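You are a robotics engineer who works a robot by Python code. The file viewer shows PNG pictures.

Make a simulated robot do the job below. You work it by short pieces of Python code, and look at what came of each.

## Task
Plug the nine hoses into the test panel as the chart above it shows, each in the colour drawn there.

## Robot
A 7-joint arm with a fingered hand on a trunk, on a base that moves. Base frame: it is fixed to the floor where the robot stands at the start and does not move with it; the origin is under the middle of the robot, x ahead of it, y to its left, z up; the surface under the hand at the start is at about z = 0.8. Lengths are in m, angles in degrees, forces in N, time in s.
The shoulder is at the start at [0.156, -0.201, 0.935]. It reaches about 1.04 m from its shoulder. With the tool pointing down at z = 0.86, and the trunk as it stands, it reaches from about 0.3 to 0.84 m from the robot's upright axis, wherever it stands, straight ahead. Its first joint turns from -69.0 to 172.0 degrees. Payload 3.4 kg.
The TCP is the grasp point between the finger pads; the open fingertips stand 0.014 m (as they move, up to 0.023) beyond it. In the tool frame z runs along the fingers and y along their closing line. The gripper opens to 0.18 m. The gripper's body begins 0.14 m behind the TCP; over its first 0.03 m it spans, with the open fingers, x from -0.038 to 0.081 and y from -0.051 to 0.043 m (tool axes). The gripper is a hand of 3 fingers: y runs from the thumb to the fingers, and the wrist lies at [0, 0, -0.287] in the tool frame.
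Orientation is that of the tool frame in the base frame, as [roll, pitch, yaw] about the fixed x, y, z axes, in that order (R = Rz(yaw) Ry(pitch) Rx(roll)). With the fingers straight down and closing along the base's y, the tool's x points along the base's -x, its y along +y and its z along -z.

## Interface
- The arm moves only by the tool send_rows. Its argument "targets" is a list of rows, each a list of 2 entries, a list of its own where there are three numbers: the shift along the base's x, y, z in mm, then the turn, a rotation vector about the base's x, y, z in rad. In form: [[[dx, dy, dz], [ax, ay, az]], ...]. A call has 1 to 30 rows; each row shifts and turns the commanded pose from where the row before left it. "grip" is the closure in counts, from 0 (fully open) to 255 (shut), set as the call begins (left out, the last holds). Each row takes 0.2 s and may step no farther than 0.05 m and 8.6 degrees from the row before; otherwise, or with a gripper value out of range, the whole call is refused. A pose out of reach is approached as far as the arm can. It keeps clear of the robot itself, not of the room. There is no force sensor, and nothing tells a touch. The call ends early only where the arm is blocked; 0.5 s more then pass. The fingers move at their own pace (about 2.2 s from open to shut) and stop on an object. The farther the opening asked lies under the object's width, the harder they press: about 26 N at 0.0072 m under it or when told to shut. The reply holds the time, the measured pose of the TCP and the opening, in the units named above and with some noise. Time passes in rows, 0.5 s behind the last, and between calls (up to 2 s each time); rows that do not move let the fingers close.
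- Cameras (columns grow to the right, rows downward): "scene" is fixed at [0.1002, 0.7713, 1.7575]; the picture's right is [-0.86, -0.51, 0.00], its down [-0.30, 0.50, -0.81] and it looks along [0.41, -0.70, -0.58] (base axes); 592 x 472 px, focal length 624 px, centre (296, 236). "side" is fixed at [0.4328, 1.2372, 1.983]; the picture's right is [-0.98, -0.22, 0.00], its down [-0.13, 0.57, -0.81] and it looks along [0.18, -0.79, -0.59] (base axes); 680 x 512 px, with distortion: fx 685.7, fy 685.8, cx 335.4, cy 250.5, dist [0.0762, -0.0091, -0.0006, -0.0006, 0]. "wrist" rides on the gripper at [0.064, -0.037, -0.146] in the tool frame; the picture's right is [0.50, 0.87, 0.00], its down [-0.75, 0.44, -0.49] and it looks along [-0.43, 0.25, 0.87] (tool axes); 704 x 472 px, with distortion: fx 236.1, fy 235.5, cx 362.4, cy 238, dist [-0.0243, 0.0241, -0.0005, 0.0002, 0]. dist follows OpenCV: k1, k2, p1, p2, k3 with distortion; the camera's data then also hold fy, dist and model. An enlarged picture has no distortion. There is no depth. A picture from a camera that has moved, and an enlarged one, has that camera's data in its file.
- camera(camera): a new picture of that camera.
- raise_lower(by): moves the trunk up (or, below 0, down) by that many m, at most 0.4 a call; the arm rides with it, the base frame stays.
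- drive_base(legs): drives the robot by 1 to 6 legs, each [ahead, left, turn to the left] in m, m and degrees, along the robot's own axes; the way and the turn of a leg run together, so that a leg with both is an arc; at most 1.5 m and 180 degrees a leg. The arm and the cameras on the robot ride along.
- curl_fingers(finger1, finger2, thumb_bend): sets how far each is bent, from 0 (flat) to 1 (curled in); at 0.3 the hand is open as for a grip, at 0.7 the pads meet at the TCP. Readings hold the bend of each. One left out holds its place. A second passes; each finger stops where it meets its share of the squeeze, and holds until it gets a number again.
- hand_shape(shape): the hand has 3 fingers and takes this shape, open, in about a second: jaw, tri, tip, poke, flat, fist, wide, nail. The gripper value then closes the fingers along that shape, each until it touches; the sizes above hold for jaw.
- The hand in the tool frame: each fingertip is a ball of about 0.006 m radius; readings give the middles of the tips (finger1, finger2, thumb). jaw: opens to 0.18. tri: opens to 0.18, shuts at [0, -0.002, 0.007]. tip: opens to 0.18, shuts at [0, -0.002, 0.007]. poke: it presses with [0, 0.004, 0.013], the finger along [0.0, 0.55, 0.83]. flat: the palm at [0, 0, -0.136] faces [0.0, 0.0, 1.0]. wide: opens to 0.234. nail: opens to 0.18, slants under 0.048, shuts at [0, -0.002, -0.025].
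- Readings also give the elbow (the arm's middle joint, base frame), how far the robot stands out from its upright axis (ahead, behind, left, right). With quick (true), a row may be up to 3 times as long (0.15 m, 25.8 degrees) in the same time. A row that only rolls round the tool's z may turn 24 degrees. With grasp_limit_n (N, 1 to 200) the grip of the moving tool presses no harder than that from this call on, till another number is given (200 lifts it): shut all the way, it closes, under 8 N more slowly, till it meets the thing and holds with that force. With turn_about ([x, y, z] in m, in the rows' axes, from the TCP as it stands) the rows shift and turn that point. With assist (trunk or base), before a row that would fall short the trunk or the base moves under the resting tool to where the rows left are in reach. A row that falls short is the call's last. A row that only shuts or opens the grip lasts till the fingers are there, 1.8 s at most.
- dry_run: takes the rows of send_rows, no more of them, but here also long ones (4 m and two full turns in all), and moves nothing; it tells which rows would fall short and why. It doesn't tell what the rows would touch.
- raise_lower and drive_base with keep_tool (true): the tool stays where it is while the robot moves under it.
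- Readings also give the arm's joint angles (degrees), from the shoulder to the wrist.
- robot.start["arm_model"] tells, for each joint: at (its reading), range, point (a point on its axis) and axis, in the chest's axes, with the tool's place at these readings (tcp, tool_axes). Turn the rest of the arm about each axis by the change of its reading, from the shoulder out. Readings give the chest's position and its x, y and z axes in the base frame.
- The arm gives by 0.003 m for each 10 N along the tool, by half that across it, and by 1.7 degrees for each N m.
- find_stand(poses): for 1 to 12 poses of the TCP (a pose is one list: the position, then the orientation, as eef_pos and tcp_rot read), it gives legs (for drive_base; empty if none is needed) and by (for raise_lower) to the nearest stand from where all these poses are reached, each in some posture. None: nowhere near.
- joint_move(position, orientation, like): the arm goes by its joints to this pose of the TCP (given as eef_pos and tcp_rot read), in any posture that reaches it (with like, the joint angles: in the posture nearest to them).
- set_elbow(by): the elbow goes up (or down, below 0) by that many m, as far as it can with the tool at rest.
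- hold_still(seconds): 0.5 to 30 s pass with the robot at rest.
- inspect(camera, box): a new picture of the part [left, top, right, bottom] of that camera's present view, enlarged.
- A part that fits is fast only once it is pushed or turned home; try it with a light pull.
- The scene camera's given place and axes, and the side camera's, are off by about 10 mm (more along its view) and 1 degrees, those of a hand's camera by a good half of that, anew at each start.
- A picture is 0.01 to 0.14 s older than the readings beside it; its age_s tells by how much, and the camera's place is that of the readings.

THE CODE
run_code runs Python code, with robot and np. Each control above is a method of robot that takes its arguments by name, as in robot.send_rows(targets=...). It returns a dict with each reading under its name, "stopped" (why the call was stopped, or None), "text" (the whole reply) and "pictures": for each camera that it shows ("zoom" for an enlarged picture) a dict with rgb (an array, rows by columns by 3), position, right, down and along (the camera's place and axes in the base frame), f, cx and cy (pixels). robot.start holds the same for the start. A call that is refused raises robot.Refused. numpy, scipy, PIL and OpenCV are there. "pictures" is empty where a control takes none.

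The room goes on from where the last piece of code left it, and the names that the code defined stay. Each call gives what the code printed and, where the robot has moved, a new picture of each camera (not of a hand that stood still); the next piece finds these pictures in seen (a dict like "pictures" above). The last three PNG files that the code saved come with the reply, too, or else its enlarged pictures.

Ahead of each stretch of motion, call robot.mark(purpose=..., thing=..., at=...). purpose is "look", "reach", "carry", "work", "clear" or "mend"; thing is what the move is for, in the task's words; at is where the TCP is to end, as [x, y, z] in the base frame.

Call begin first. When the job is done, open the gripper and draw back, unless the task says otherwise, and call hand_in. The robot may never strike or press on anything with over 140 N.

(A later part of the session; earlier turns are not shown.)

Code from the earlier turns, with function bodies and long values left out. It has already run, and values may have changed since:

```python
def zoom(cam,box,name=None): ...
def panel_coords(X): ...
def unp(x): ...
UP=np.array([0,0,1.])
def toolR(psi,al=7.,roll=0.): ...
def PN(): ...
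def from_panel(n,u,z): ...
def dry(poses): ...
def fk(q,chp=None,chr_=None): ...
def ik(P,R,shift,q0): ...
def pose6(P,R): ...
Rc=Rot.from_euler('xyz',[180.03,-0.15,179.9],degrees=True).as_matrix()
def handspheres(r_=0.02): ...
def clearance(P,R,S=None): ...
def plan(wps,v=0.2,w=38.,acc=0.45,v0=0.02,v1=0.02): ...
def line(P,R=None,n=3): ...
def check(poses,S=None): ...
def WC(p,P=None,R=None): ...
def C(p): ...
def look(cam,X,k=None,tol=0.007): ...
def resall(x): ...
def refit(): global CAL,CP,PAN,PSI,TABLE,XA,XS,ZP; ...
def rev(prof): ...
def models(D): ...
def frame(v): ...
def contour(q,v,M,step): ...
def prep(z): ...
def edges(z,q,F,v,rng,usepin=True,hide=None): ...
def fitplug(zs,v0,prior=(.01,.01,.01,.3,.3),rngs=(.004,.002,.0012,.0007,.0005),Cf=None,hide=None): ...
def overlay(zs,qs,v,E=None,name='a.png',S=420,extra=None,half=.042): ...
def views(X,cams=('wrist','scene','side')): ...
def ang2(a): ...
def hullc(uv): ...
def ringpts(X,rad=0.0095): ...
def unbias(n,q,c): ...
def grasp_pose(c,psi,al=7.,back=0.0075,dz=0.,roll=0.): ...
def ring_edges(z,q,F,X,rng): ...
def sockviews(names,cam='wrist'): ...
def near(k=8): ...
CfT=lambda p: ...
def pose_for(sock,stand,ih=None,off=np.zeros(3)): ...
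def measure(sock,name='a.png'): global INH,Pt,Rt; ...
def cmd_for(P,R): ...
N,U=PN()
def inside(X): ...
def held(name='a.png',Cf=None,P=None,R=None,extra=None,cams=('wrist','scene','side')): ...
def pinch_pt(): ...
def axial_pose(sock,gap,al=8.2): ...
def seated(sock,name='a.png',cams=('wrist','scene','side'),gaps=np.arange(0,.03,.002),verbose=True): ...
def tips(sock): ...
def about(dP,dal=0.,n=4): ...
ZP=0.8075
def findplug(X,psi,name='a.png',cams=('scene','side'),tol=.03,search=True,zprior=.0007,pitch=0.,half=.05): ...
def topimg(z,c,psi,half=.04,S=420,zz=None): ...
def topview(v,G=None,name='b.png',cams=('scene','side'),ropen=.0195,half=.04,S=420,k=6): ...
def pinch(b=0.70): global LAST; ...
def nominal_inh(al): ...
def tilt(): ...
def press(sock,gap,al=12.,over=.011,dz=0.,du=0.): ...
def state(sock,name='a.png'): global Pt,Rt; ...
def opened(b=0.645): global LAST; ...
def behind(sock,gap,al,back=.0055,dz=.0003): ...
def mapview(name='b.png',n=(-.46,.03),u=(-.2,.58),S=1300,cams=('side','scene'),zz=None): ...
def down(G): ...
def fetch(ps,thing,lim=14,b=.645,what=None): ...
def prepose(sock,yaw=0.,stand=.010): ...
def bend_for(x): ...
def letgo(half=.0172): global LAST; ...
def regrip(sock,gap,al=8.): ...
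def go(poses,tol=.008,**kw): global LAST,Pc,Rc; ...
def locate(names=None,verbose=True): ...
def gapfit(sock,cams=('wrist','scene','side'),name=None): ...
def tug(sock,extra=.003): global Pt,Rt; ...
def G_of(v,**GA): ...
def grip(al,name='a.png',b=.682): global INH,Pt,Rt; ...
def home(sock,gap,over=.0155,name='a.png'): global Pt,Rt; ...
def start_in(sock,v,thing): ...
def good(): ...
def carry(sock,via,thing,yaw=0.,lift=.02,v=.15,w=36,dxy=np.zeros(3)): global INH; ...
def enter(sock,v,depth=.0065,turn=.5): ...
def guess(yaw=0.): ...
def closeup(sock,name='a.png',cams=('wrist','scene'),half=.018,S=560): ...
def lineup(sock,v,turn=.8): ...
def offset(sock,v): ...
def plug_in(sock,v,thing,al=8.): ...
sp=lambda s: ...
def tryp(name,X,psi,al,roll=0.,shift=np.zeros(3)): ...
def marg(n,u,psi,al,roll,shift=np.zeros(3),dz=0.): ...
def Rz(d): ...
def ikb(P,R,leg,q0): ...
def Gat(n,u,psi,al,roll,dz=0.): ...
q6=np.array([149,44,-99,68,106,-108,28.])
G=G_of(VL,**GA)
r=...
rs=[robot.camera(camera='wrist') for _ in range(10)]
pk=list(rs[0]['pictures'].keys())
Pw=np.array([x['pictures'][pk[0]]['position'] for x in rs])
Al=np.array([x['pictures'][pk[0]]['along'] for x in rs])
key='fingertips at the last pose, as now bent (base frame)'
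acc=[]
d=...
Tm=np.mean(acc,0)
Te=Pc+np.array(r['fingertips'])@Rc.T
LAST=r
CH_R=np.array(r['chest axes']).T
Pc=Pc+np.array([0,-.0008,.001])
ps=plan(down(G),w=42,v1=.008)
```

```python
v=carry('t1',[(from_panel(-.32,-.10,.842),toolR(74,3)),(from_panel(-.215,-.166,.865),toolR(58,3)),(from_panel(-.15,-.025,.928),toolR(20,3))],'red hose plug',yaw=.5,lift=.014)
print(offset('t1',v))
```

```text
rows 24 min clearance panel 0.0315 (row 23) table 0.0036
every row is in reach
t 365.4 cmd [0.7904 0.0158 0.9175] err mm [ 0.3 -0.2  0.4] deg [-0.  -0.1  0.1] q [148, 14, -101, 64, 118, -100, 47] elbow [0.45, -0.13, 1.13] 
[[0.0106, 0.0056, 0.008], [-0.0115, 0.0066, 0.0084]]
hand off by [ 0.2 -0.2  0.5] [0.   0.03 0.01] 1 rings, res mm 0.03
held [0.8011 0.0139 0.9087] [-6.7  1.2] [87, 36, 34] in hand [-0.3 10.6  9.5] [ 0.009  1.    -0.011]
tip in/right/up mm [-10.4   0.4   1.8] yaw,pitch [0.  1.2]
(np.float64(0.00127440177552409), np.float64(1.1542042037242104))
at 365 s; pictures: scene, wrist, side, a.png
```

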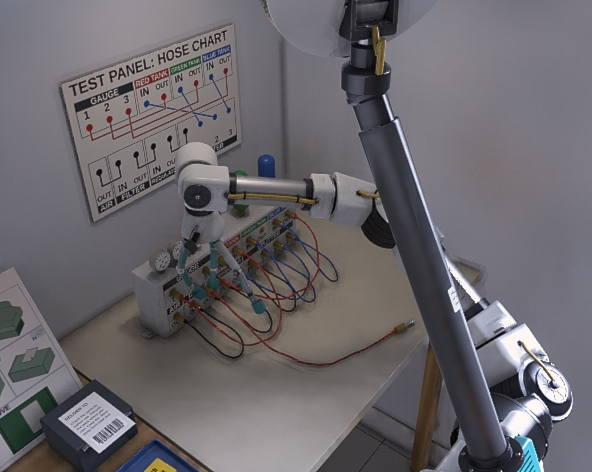

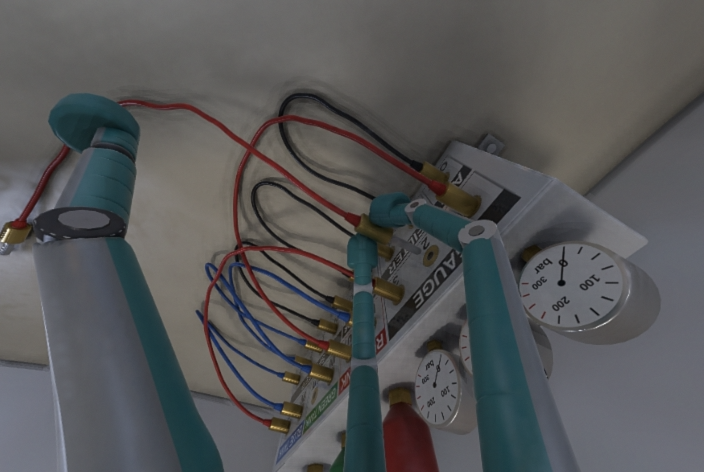

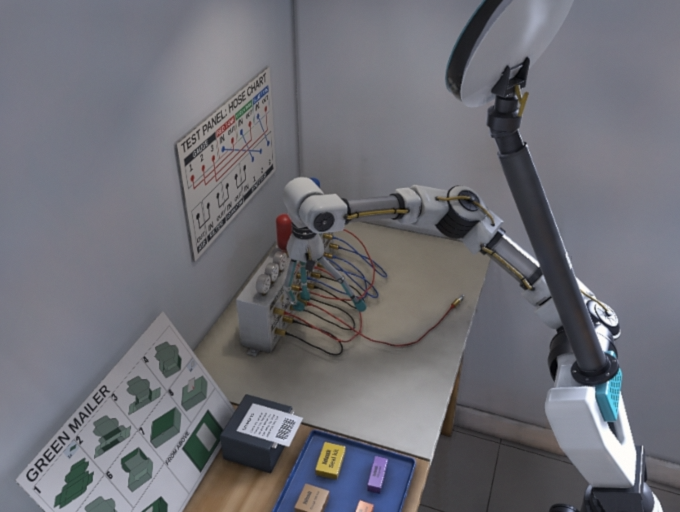

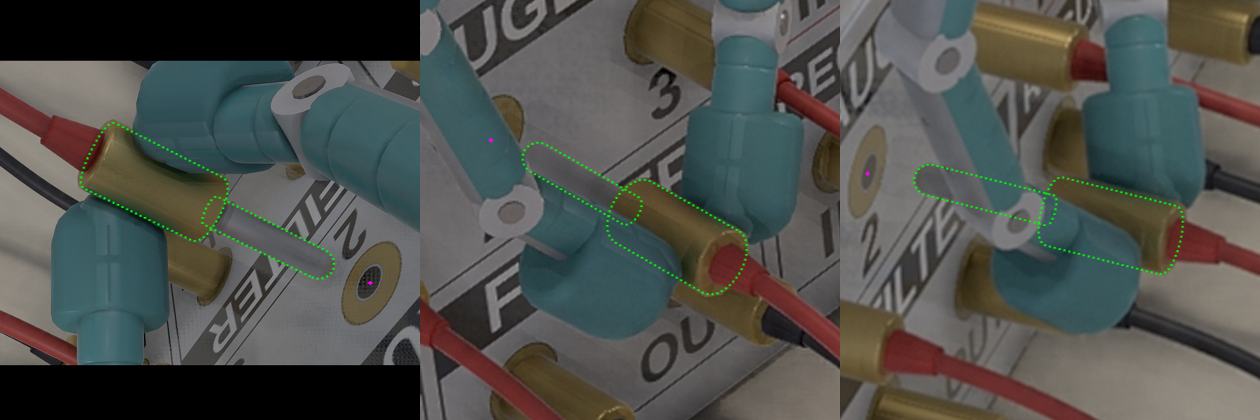

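```python
if check([(Pc+N*.01,Rc),(Pc+N*.021,toolR(-7,-.5))]):
    ok=plug_in('t1',v,'red hose plug'); print(ok)
    mapview('m.png',n=(-.46,.03),u=(-.1,.50),S=1100)
```

```text
rows 2 min clearance panel 0.0102 (row 1) table 0.0979
every row is in reach
clearance at entry 0.015
t 367.2 cmd [0.8112 0.014  0.9171] err mm [0.4 0.4 0.8] deg [-0.  -0.1  0.2] q [146, 10, -101, 55, 116, -102, 43] elbow [0.47, -0.1, 1.12] 
hand off by [0.3 0.4 0.6] [0.   0.03 0.01] 1 rings, res mm 0.04
t1 gap mm 20.3 (coarse 20) axis at the face right/up [-0.7  1.6] yaw,pitch [-1.4 -0.8] [70, 27, 16]
tips from the socket [[-36.6, -11.8, 2.0], [-36.5, 9.6, 1.8]]
t 369.8 cmd [0.7962 0.0152 0.9143] err mm [-1.  -0.4  0.9] deg [-0.  -0.3  0.1] q [153, 18, -104, 75, 115, -91, 51] elbow [0.44, -0.16, 1.14] 
tips [[5.8, 2.1, 7.9], [-6.3, 2.7, 7.1]] apart 12.1 None
hand off by [-1.   0.1 -0.3] [0.   0.02 0.  ] 1 rings, res mm 0.03
tips from the socket [[-55.5, -6.0, -1.3], [-55.0, 6.1, -0.4]]
t 373.3 cmd [0.8317 0.011  0.9149] err mm [-7.   1.7  3.1] deg [-0.   0.5 -0. ] q [150, 13, -103, 64, 114, -94, 45] elbow [0.45, -0.12, 1.13] 
[[0.0065, -0.0032, 0.0054], [-0.0067, -0.0029, 0.0063]]
hand off by [-6.9  1.3  3.2] [-0.04  0.51 -0.02] 1 rings, res mm 0.02
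t1 gap mm -0.1 (coarse 0) axis at the face right/up [ 0.  -0.6] yaw,pitch [-0.   0.7] [19, 11, 2]
tips from the socket [[-31.3, -7.2, 4.6], [-30.9, 6.0, 3.7]]
tips from the socket [[-31.3, -7.2, 4.6], [-30.9, 6.0, 3.7]]
t 374.5 cmd [0.8158 0.0129 0.9149] err mm [-2.3 -0.1  4.2] deg [-0.  -0.2 -0. ] q [151, 16, -103, 69, 114, -93, 48] elbow [0.45, -0.14, 1.13] 
hand off by [-2.2  1.   4.2] [-0.02 -0.2  -0.01] 1 rings, res mm 0.03
tips from the socket [[-32.6, -6.8, 4.9], [-32.0, 4.9, 5.4]]
eased 16.1 mm, tips moved -1.2 mm [[0.0058, 0.0066, 0.0075], [-0.0059, 0.0073, 0.0071]]
True
at 375 s; pictures: scene, wrist, side, b.png, a.png, m.png
```

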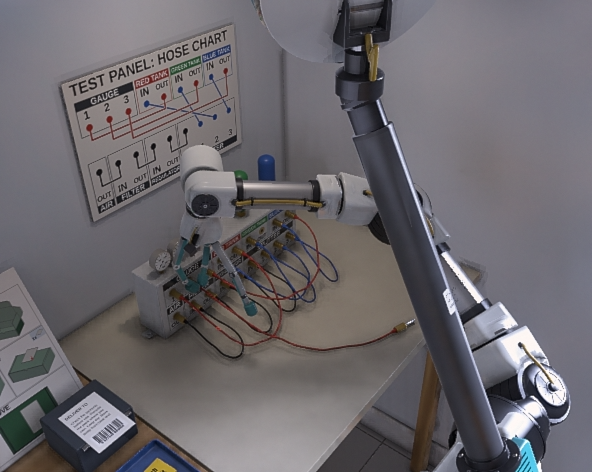

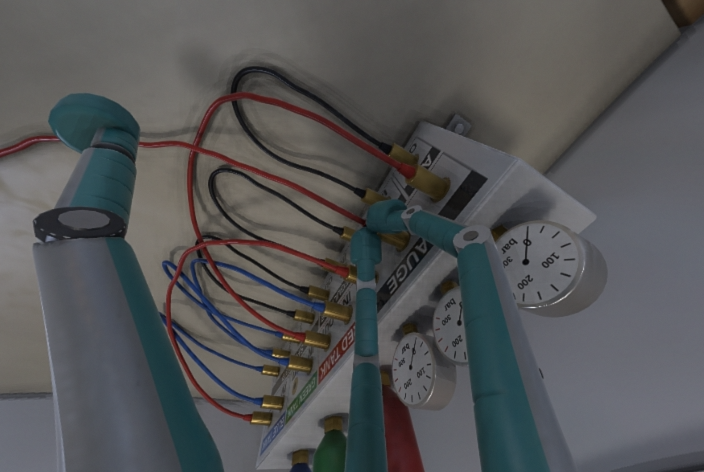

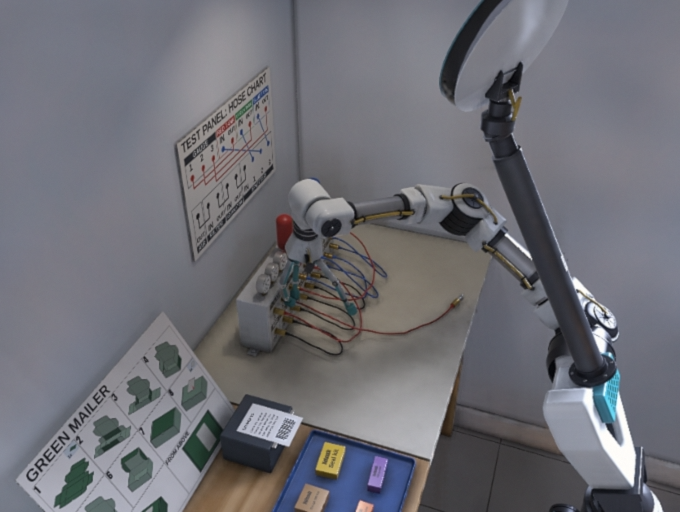

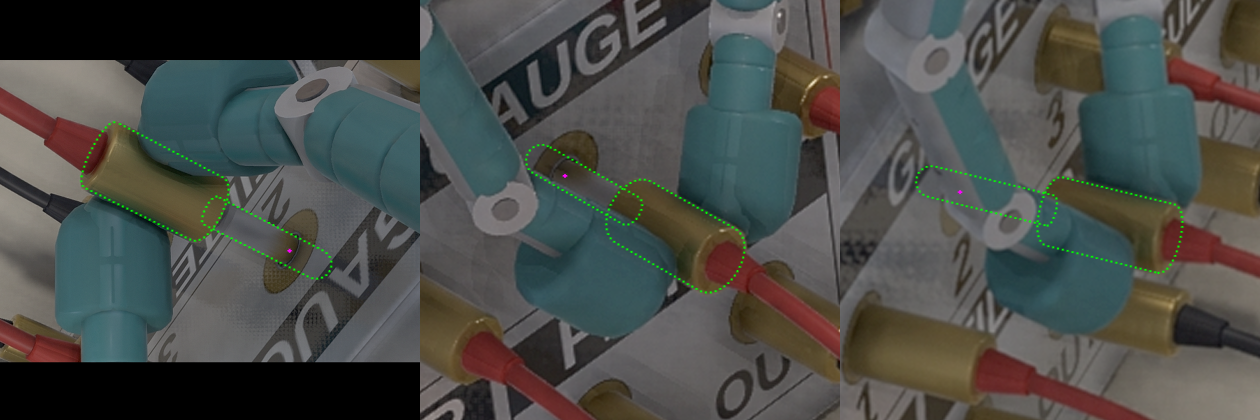

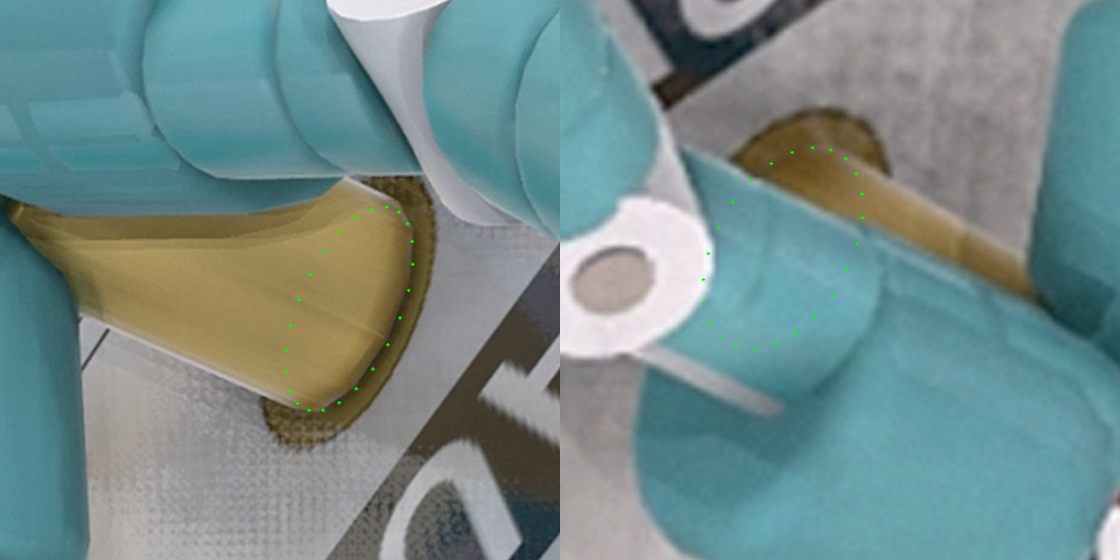

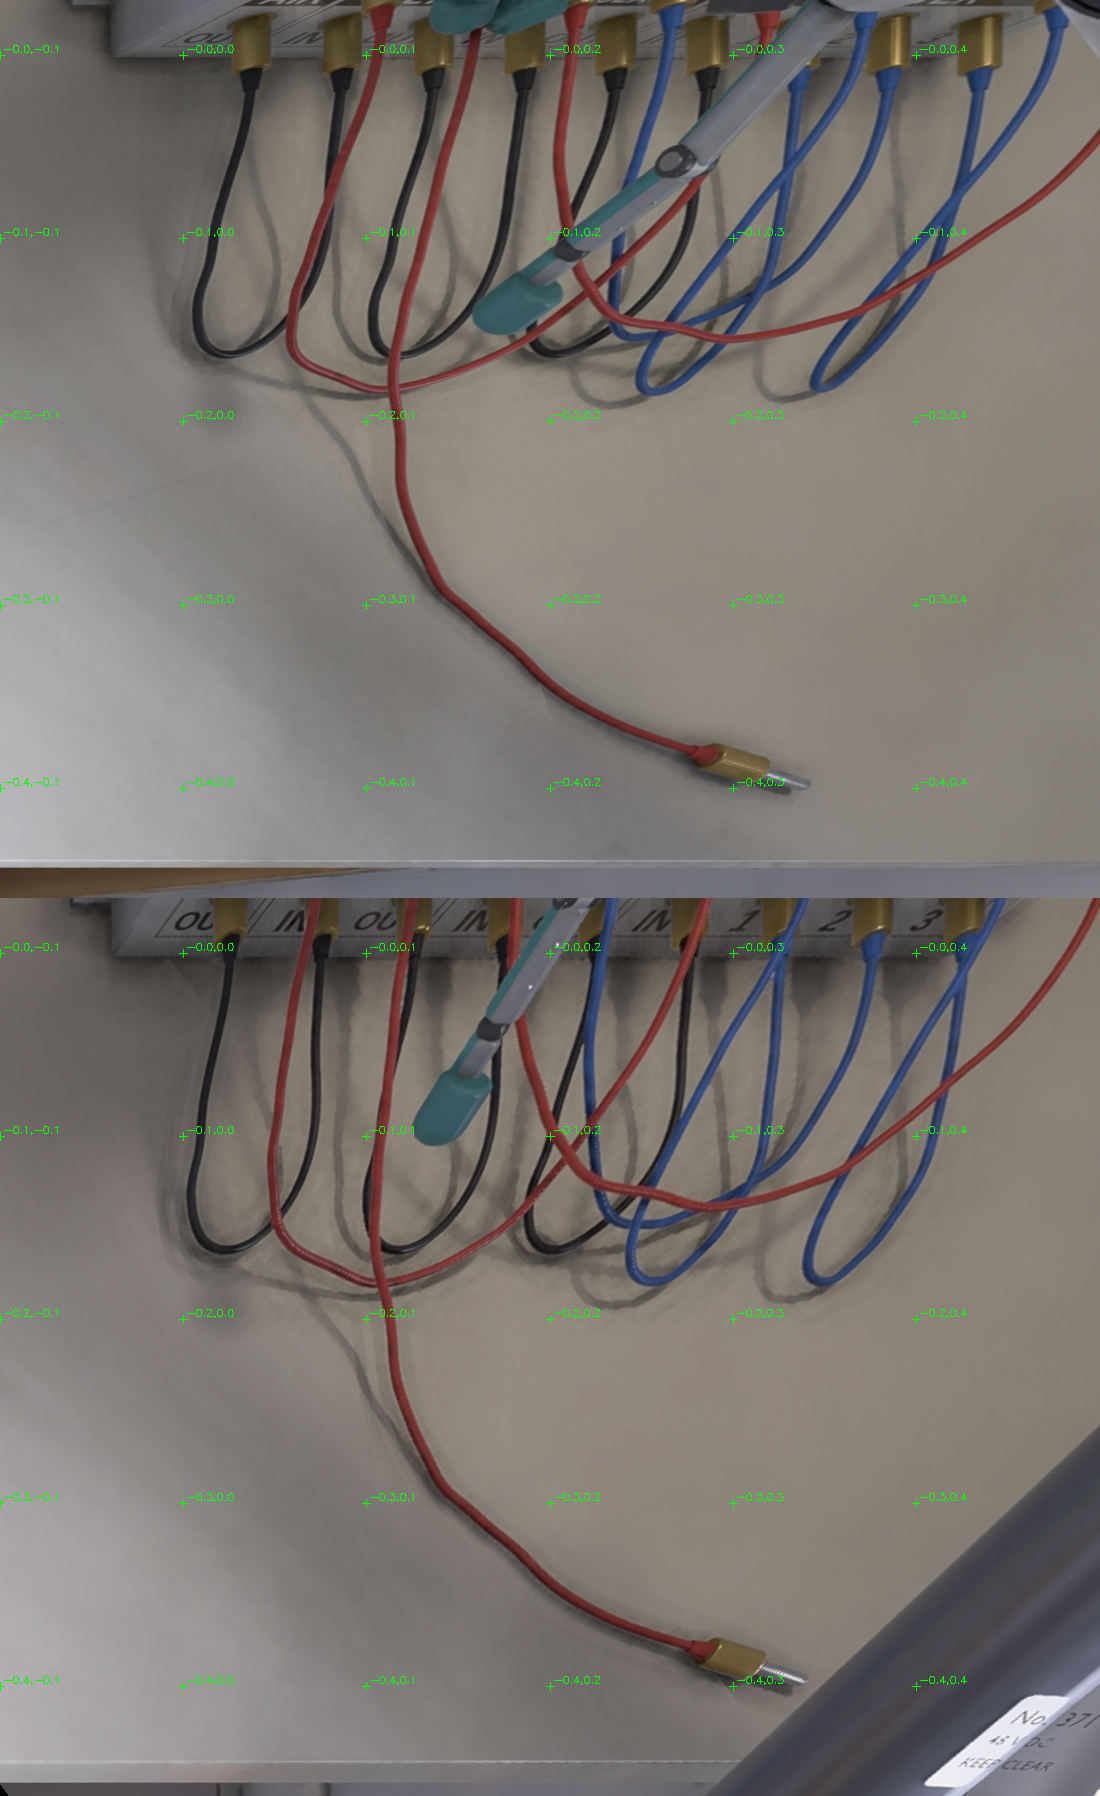

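```python
v=findplug(from_panel(-.388,.293,ZP),-113,tol=.02,name='c.png')
GA=dict(al=3.5,roll=0.,dz=-.0008,back=.0045); G=G_of(v,**GA)
ps=plan([(Pc-N*.014+UP*.02,Rc),(from_panel(-.19,.105,.922),toolR(-40,6)),(from_panel(-.32,.22,.864),toolR(-90,4)),(G[0]+UP*.022,G[1]),G],w=42,v1=.008)
print(check(ps))
q=np.array(LAST['joint angles'])
for p in ps[::2]+[ps[-1]]:
    r=ik(p[0],p[1],np.zeros(3),q); q=r[0]; print(np.round(panel_coords(p[0]),3),np.round(r[0]),round(float(r[1]),3),round(float(r[2]),1),np.round(r[3],3))
tail=[(G[0]+UP*.012,G[1])]+[(from_panel(n,u,z),toolR(h,a)) for n,u,z,h,a in [(-.35,.29,.84,-105,3),(-.315,.305,.855,-97,3),(-.28,.32,.87,-89,3),(-.25,.33,.885,-81,3),(-.22,.335,.9,-73,3),(-.2,.335,.91,-65,3),(-.18,.33,.92,-57,3),(-.16,.32,.927,-49,3),(-.14,.31,.93,-41,3),(-.12,.30,.93,-33,2),(-.10,.29,.925,-25,1)]]
print(check((ps+tail)[:30]))
r=ik(sp('t6')-N*.047+UP*.009,toolR(-5,-2),np.zeros(3),q6); print(r)
```

```text
plug [ 0.441  -0.1913  0.8082] panel [-0.386  0.294] yaw,pitch [-114.3    0.7] [96, 70]
rows 17 min clearance panel 0.0151 (row 0) table -0.0042
every row is in reach
True
[-0.044  0.047  0.085] [ 149.   15. -101.   68.  113.  -94.   48.] 0.001 20.8 [ 0.449 -0.142  1.129]
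[-0.099  0.061  0.091] [151.  23. -98.  82. 113. -96.  67.] 0.001 18.5 [ 0.423 -0.185  1.136]
[-0.169  0.094  0.083] [153.  32. -96.  98. 115. -99.  90.] 0.001 16.2 [ 0.385 -0.239  1.132]
[-0.223  0.127  0.072] [ 154.   40.  -95.  109.  117. -101.  110.] 0.001 14.4 [ 0.352 -0.279  1.122]
[-0.265  0.164  0.052] [ 154.   48.  -95.  117.  119. -102.  128.] 0.001 13.3 [ 0.318 -0.314  1.103]
[-0.304  0.204  0.03 ] [ 155.   56.  -95.  125.  119. -103.  143.] 0.002 12.1 [ 0.278 -0.346  1.079]
[-0.352  0.251  0.013] [ 156.   67.  -95.  132.  121. -106.  158.] 0.004 9.3 [ 0.222 -0.375  1.048]
[-0.383  0.282 -0.004] [ 159.   74.  -98.  136.  121. -107.  168.] 0.012 3.6 [ 0.18  -0.389  1.022]
[-0.383  0.282 -0.027] [ 157.   75. -100.  138.  118. -105.  169.] 0.015 3.0 [ 0.177 -0.391  1.014]
[-0.383  0.282 -0.027] [ 157.   75. -100.  138.  118. -105.  169.] 0.015 3.0 [ 0.177 -0.391  1.014]
rows 29 min clearance panel 0.0151 (row 0) table -0.0042
every row is in reach
True
(array([ 150.91022125,   20.91238501, -122.7214306 ,   44.71989109,
        125.34113371, -101.67426871,   12.78762769]), np.float64(0.0019294381075305794), np.float64(13.325731288248235), array([ 0.43241814, -0.18060136,  1.12609001]))
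at 375 s; pictures: scene, wrist, side, c.png
```

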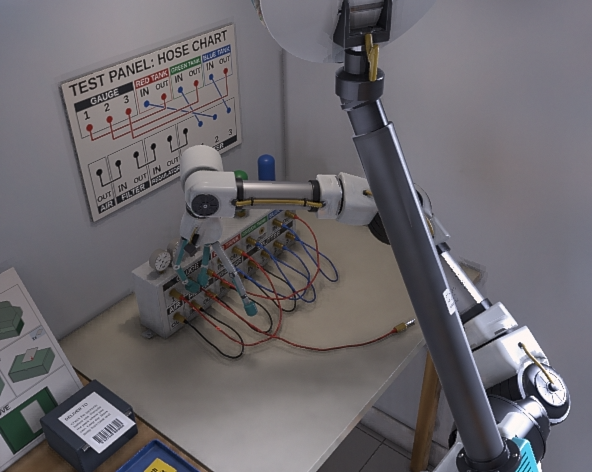

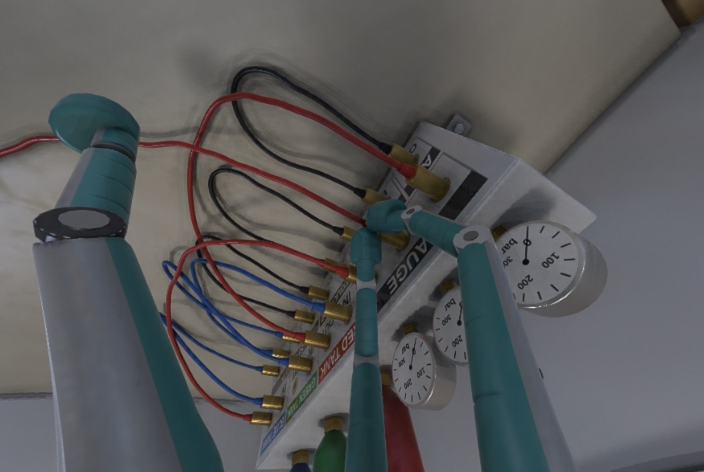

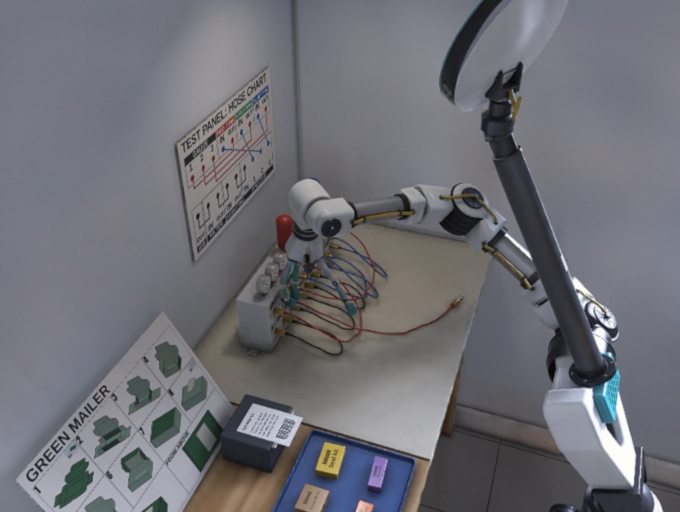

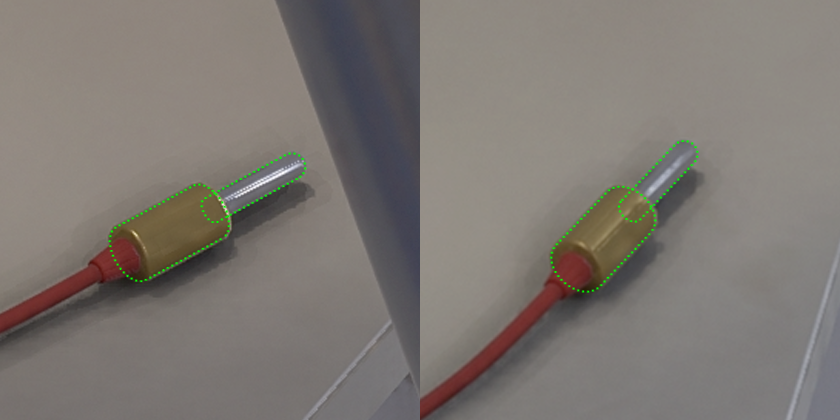

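```python
vv=v.copy(); vv[3]+=np.radians(2); G=G_of(vv,**GA)
ps=plan([(Pc-N*.014+UP*.02,Rc),(from_panel(-.19,.105,.922),toolR(-40,6)),(from_panel(-.32,.22,.864),toolR(-90,4)),(G[0]+UP*.022,G[1]),G],w=42,v1=.008)
if check(ps):
    fetch(ps,'red hose plug',what=None)
    v=grip(3.5,'b.png'); gapfit('t1',cams=('scene','side'))
    print(good(), LAST['stands out'])
```

```text
rows 17 min clearance panel 0.0150 (row 0) table -0.0042
every row is in reach
t 379.6 cmd [ 0.4449 -0.1797  0.8144] err mm [-1.  -0.2  1.9] deg [ 0.1  0.1 -0.2] q [157, 76, -95, 139, 120, -107, 169] elbow [0.18, -0.39, 1.01] 
open tips [[0.0165, 0.0098, 0.0068], [-0.0164, 0.0105, 0.0078], [-0.0005, -0.1377, -0.0147]]
tips [[11.2, 5.7, 8.3], [-12.1, 6.0, 7.9]] apart 23.3 None
held [ 0.4414 -0.1896  0.8061] [-115.7    0.2] [92, 38, 39] in hand [-0.3 10.   9. ] [-0.059  0.997  0.057]
pinch behind the middle 4.1 mm, axis below the tips 0.7 mm
t1 gap mm, score {'scene': (np.float64(0.7), np.float32(0.15)), 'side': (np.float64(0.0), np.float32(0.11))}
True [0.58, 0.287, 0.258, 0.641]
at 381 s; pictures: scene, wrist, side, b.png
```

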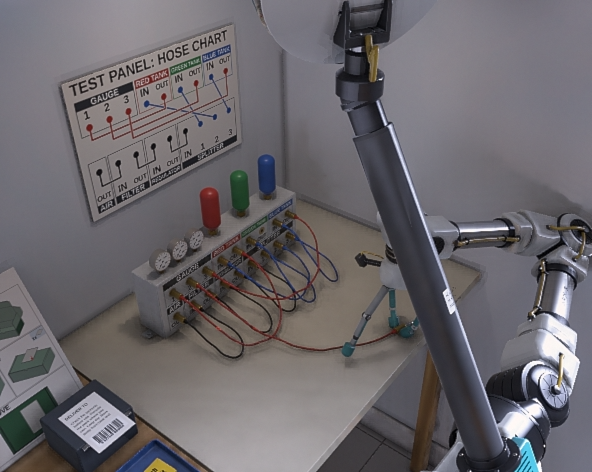

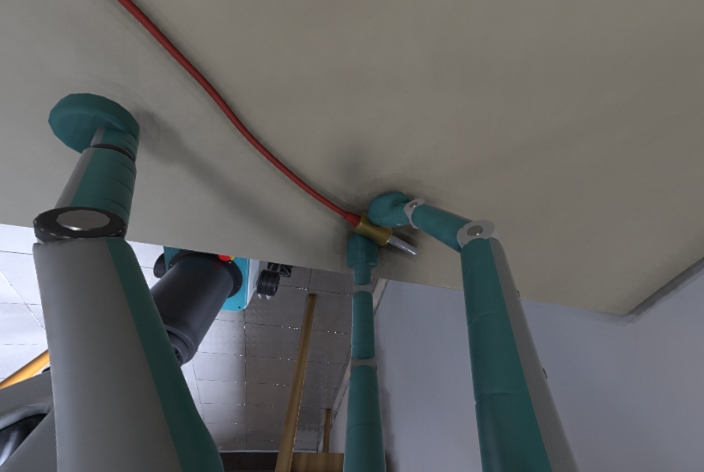

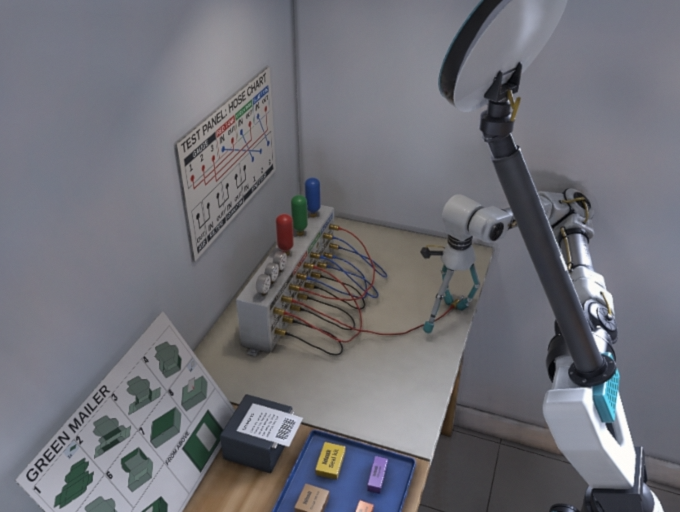

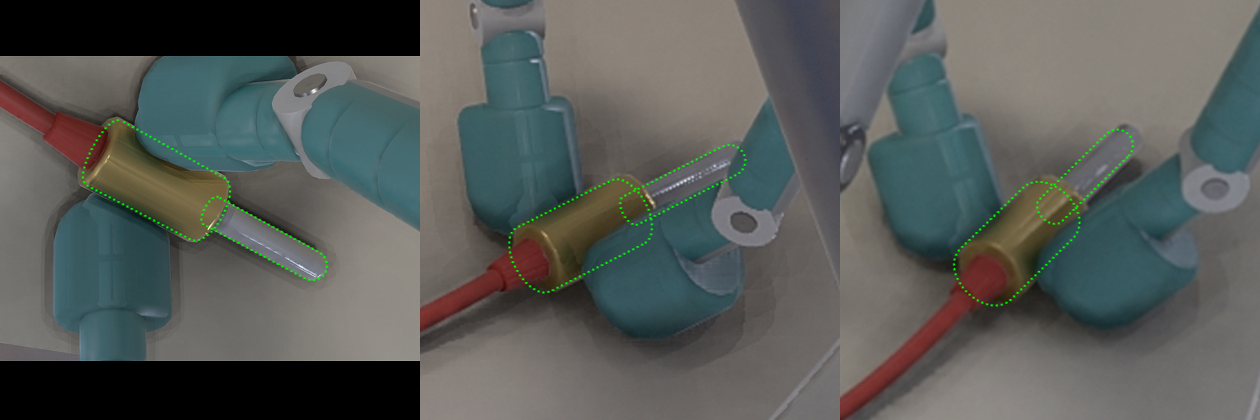

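```python
v=carry('t6',[(from_panel(-.30,.322,.864),toolR(-82,3)),(from_panel(-.205,.35,.917),toolR(-48,4)),(from_panel(-.135,.31,.933),toolR(-20,3))],'red hose plug',yaw=-3.5,lift=.012)
print(offset('t6',v))
```

```text
rows 20 min clearance panel 0.0305 (row 19) table 0.0035
every row is in reach
t 385.4 cmd [ 0.7615 -0.2232  0.9181] err mm [-1.1  0.3  0.8] deg [-0.  -0.   0.2] q [146, 34, -95, 64, 106, -108, 25] elbow [0.4, -0.25, 1.08] 
[[0.0112, 0.0057, 0.0083], [-0.0103, 0.0064, 0.0081]]
hand off by [-0.3 -0.3  0.1] [0.   0.04 0.01] 1 rings, res mm 0.04
held [ 0.7714 -0.2238  0.9102] [-3.6  2.5] [92, 18, 37] in hand [ 0.3 10.   8.1] [-0.007  1.    -0.026]
tip in/right/up mm [-12.3  -2.7   4.4] yaw,pitch [3.1 2.5]
(np.float64(0.004409178552295157), np.float64(3.9488164875611846))
at 385 s; pictures: scene, wrist, side, a.png
```

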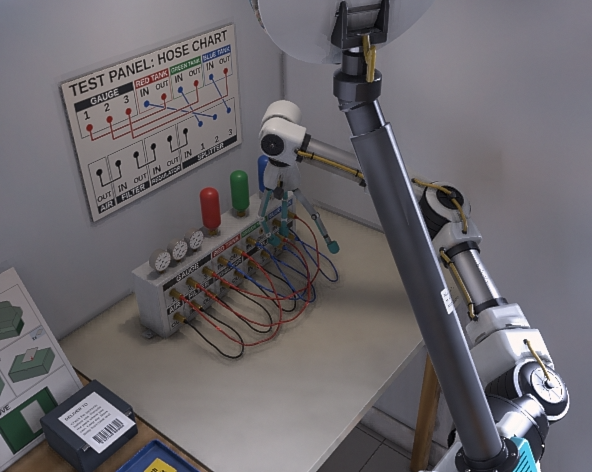

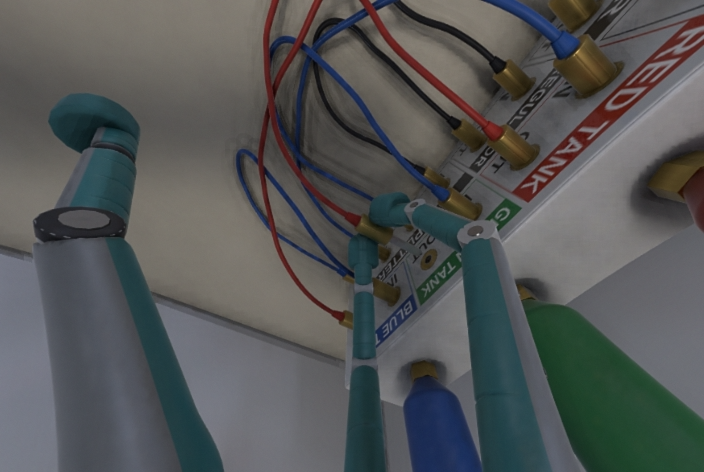

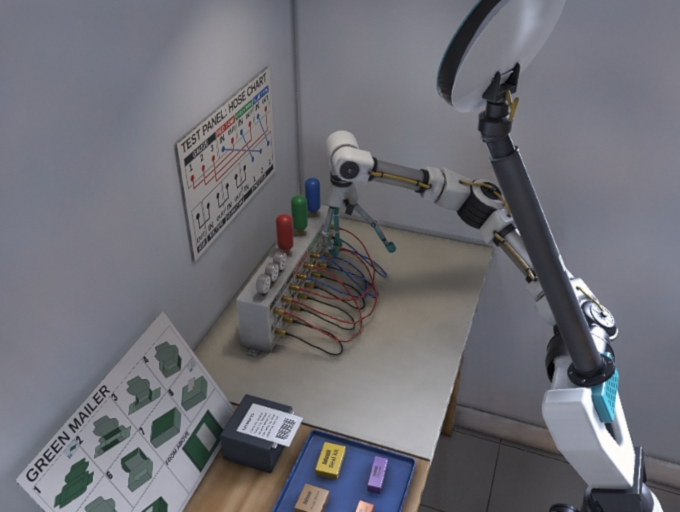

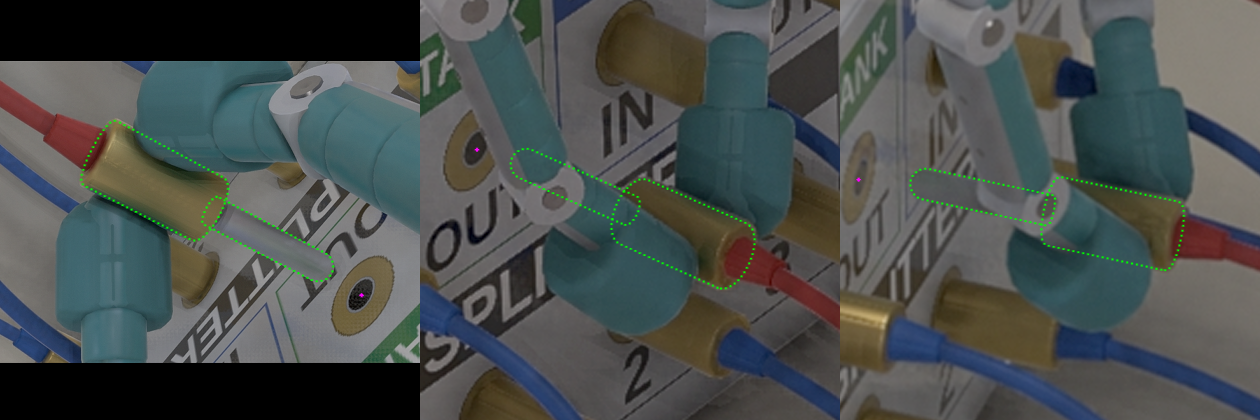

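```python
v=lineup('t6',v,turn=.6); print(offset('t6',v))
print(check([(Pc+N*.007,Rc),(Pc+N*.014,Rc)]))
```

```text
clearance at entry 0.0134
t 386.6 cmd [ 0.7706 -0.2251  0.9144] err mm [-0.5 -0.3  0.9] deg [-0.2 -0.2  0. ] q [145, 33, -95, 62, 105, -108, 25] elbow [0.41, -0.24, 1.08] 
hand off by [ 0.3 -0.9  0.6] [0.   0.01 0.  ] 1 rings, res mm 0.04
held [ 0.7812 -0.2266  0.9069] [-5.7  2.2] [91, 21, 30] in hand [ 0.3 10.1  8.3] [-0.011  1.    -0.022]
tip in/right/up mm [-2.2  0.5  0.9] yaw,pitch [1.  2.2]
(np.float64(0.0007544906924022691), np.float64(2.4612860155534646))
rows 2 min clearance panel 0.0085 (row 1) table 0.0951
every row is in reach
True
at 387 s; pictures: scene, wrist, side, c.png
```

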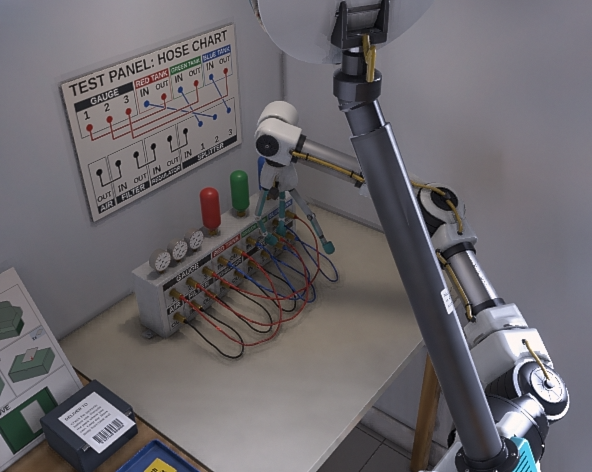

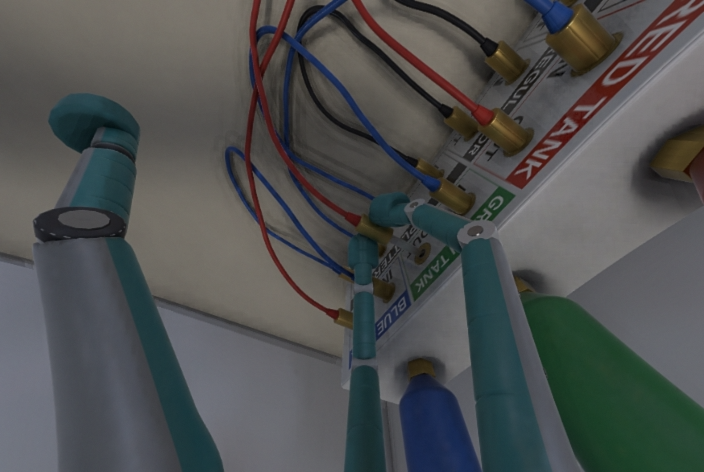

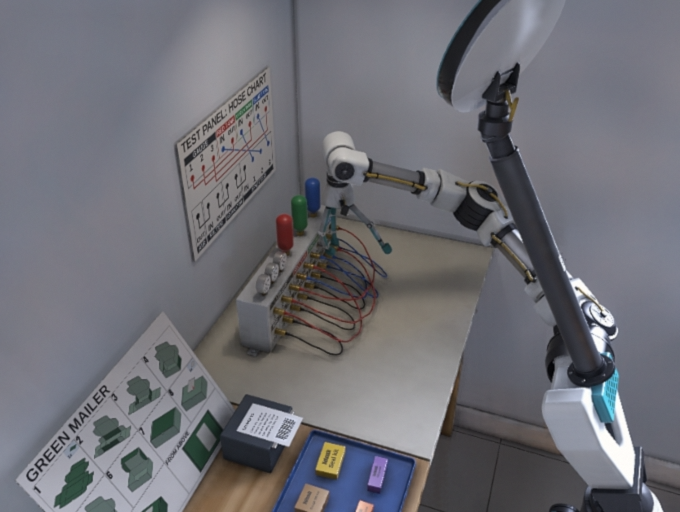

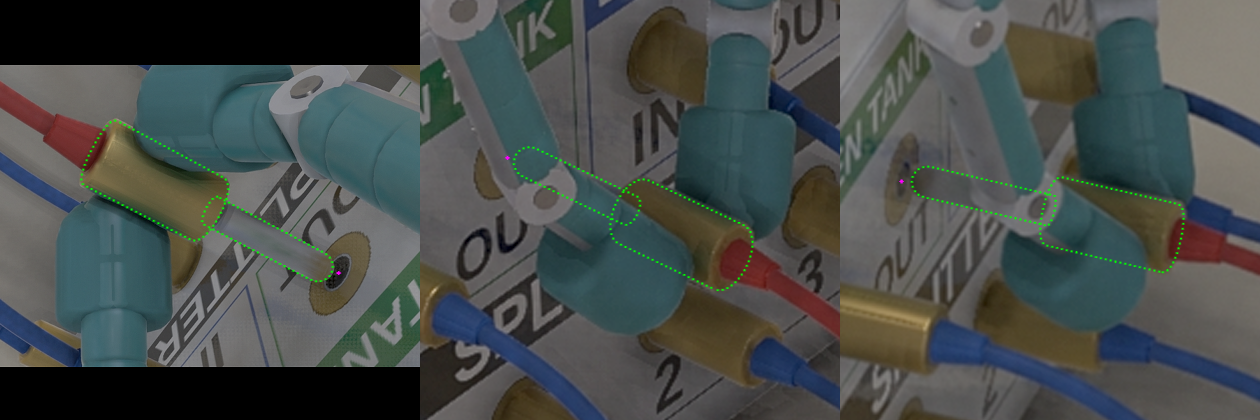

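```python
ok=plug_in('t6',v,'red hose plug'); print(ok)
for s in ['b%d'%i for i in range(9)]+['t%d'%i for i in range(9)]:
    if s!='t6': gapfit(s,cams=('scene','side'))
```

```text
clearance at entry 0.0145
t 388.1 cmd [ 0.7834 -0.2251  0.9155] err mm [-0.8 -0.3  1.6] deg [-0.1  0.   0. ] q [144, 30, -95, 56, 104, -108, 23] elbow [0.42, -0.23, 1.08] 
hand off by [ 0.  -0.4  0.2] [0.   0.03 0.01] 1 rings, res mm 0.04
t6 gap mm 19.9 (coarse 20) axis at the face right/up [-0.5  1. ] yaw,pitch [-0.5  1.3] [70, 20, 17]
tips from the socket [[-36.7, -11.5, -0.2], [-34.9, 11.3, 0.2]]
t 390.2 cmd [ 0.7686 -0.2236  0.9143] err mm [-1.9  0.3  0.7] deg [-0.  -0.1  0.2] q [147, 40, -96, 75, 104, -101, 32] elbow [0.38, -0.28, 1.08] 
tips [[5.7, 2.3, 5.2], [-6.0, 2.6, 6.4]] apart 11.8 None
hand off by [-1.1  0.1 -0. ] [0.   0.04 0.02] 1 rings, res mm 0.04
tips from the socket [[-55.4, -5.9, 1.8], [-54.9, 5.8, 0.6]]
t 394.2 cmd [ 0.8038 -0.2278  0.9139] err mm [-6.2  1.4  3.6] deg [0.1 0.3 0.2] q [145, 33, -95, 63, 102, -102, 27] elbow [0.41, -0.25, 1.08] 
[[0.0063, -0.0026, 0.0064], [-0.0058, -0.0027, 0.0055]]
hand off by [-6.6  0.6  3.7] [0.13 0.29 0.17] 1 rings, res mm 0.02
t6 gap mm 0.1 (coarse 0) axis at the face right/up [-0.4  0.7] yaw,pitch [0.1 1.2] [21, 0, 3]
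tips from the socket [[-30.2, -6.3, 3.2], [-30.4, 5.8, 4.1]]
tips from the socket [[-30.2, -6.3, 3.2], [-30.4, 5.8, 4.1]]
t 395.5 cmd [ 0.7886 -0.226   0.9139] err mm [-0.9  0.7  4.5] deg [-0.  -0.2  0.2] q [145, 36, -95, 68, 102, -101, 29] elbow [0.4, -0.26, 1.08] 
hand off by [-1.5  0.3  4.3] [-0.03 -0.21  0.17] 1 rings, res mm 0.06
tips from the socket [[-31.4, -6.7, 4.2], [-31.4, 6.4, 4.2]]
eased 15.3 mm, tips moved -1.1 mm [[0.0064, 0.0063, 0.0072], [-0.0067, 0.0063, 0.0072]]
True
b0 gap mm, score {'scene': (np.float64(0.5), np.float32(0.2)), 'side': (np.float64(0.0), np.float32(0.11))}
b1 gap mm, score {'scene': (np.float64(-0.2), np.float32(0.12)), 'side': (np.float64(-0.2), np.float32(0.1))}
b2 gap mm, score {'scene': (np.float64(0.3), np.float32(0.14)), 'side': (np.float64(-0.2), np.float32(0.12))}
b3 gap mm, score {'scene': (np.float64(0.5), np.float32(0.16)), 'side': (np.float64(-0.2), np.float32(0.12))}
b4 gap mm, score {'scene': (np.float64(0.5), np.float32(0.1)), 'side': (np.float64(-0.5), np.float32(0.13))}
b5 gap mm, score {'scene': (np.float64(0.0), np.float32(0.21)), 'side': (np.float64(-0.2), np.float32(0.12))}
b6 gap mm, score {'scene': (np.float64(0.5), np.float32(0.14)), 'side': (np.float64(-1.5), np.float32(0.12))}
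b7 gap mm, score {'scene': (np.float64(1.0), np.float32(0.05)), 'side': (np.float64(-2.0), np.float32(0.12))}
b8 gap mm, score {'scene': (np.float64(0.7), np.float32(0.07)), 'side': (np.float64(-1.5), np.float32(0.12))}
t0 gap mm, score {'scene': (np.float64(0.5), np.float32(0.15)), 'side': (np.float64(0.0), np.float32(0.11))}
t1 gap mm, score {'scene': (np.float64(0.5), np.float32(0.17)), 'side': (np.float64(0.0), np.float32(0.12))}
t2 gap mm, score {'scene': (np.float64(0.5), np.float32(0.17)), 'side': (np.float64(0.3), np.float32(0.16))}
t3 gap mm, score {'scene': (np.float64(0.0), np.float32(0.1)), 'side': (np.float64(-2.0), np.float32(0.12))}
t4 gap mm, score {'scene': (np.float64(0.3), np.float32(0.18)), 'side': (np.float64(0.3), np.float32(0.12))}
t5 gap mm, score {'scene': (np.float64(0.0), np.float32(0.08)), 'side': (np.float64(-2.0), np.float32(0.1))}
t7 gap mm, score {'scene': (np.float64(0.0), np.float32(0.12)), 'side': (np.float64(-1.0), np.float32(0.08))}
t8 gap mm, score {'scene': (np.float64(0.0), np.float32(0.17)), 'side': (np.float64(-0.2), np.float32(0.12))}
at 396 s; pictures: scene, wrist, side, b.png, a.png
```

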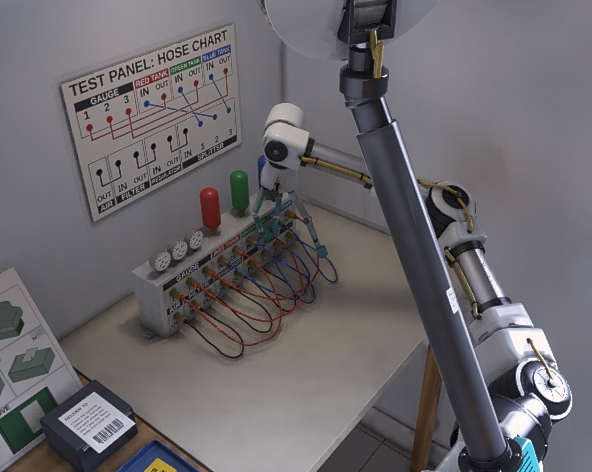

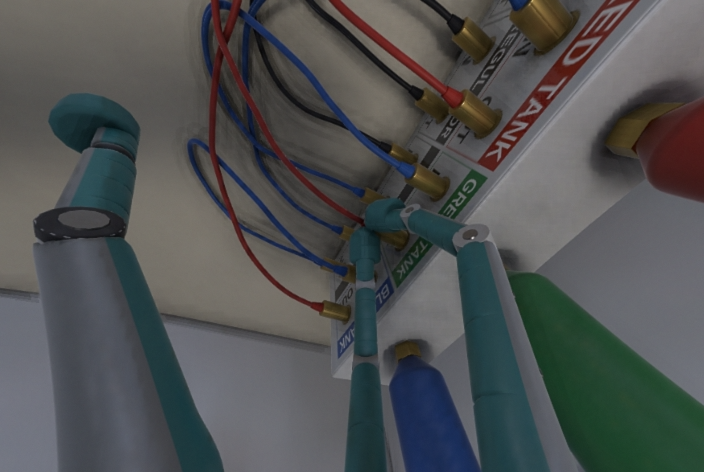

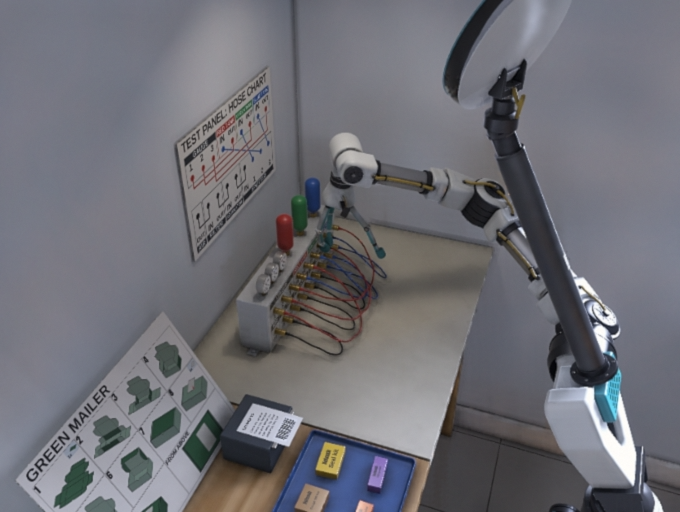

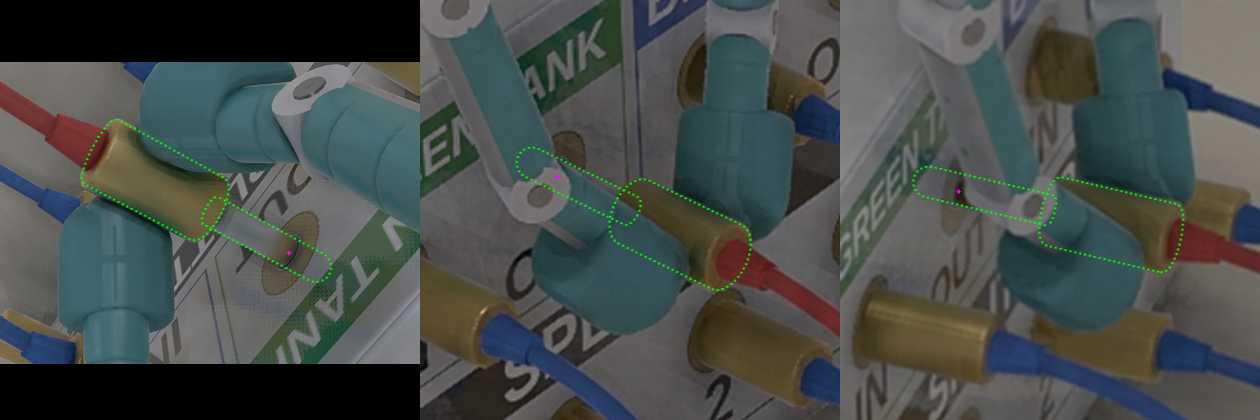

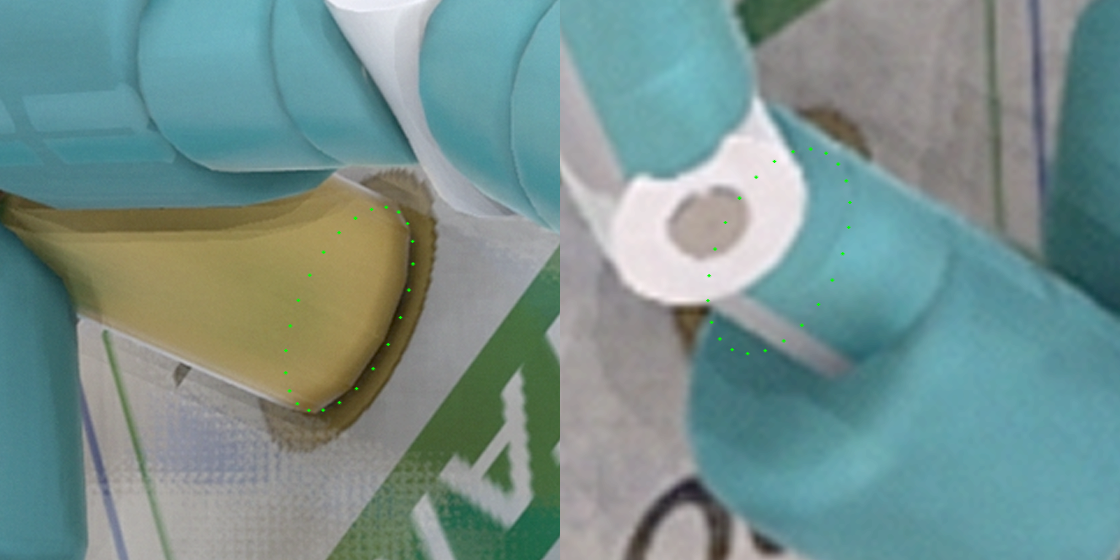

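```python
END=(from_panel(-.27,.26,.99),toolR(-6.7,14))
ps=plan([(Pc-N*.014+UP*.022,Rc),(from_panel(-.13,.28,.962),toolR(-6.7,11)),END],v=.16,v1=.01)
if check(ps):
    k=next(i for i,p in enumerate(ps) if panel_coords(p[0])[0]<-.125)+1
    robot.mark(purpose='clear',thing='red hose plug',at=np.round(END[0],3).tolist())
    opened(.645)
    go(ps[:k])
    go(ps[k:],grip=0)
    print(LAST['text'])
    gapfit('t6',cams=('scene','side'))
    zoom('scene',[120,170,350,370],'a.png'); zoom('side',[225,200,405,365],'b.png'); zoom('scene',[50,15,260,225],'c.png')
```

```text
rows 10 min clearance panel 0.0141 (row 0) table 0.1079
every row is in reach
t 398.1 cmd [ 0.7021 -0.2081  0.9608] err mm [-2.2 -1.3  1.1] deg [-0.2 -0.2  0.2] q [152, 48, -92, 90, 106, -105, 41] elbow [0.33, -0.31, 1.09] 
t 399.9 cmd [ 0.5606 -0.1708  0.99  ] err mm [0.4 0.  1. ] deg [ 0.  -0.   0.1] q [162, 60, -86, 115, 117, -109, 57] elbow [0.24, -0.35, 1.08] 
time_s: 399.9
eef_pos: [0.561, -0.1708, 0.991]
tcp_rot: [166.0, 0.0, 83.4]
gripper_width: 0.1796
shape: jaw
bend: [0.3, 0.3, 0.3]
fingertips: [[0.0842, 0.048, 0.0073], [-0.0839, 0.0482, 0.0073], [-0.0001, -0.0962, 0.0066]]
joint angles: [162.1, 60.4, -86.4, 115.1, 117.4, -109.2, 56.8]
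elbow: [0.2416, -0.3535, 1.085]
joints allow a turn about the tool's z of: [110.0, -230.0]
trunk travel left (down, up): [-0.047, 0.495]
robot x, y, heading: [0.0269, 0.2121, -10.0]
stands out: [0.66, 0.286, 0.258, 0.598]
chest position: [0.1643, 0.1819, 0.939]
chest axes: [[0.8683, -0.1495, -0.4729], [0.1723, 0.985, 0.005], [0.4651, -0.0858, 0.8811]]
t6 gap mm, score {'scene': (np.float64(0.5), np.float32(0.16)), 'side': (np.float64(0.3), np.float32(0.11))}
at 400 s; pictures: scene, wrist, side, a.png, b.png, c.png
```

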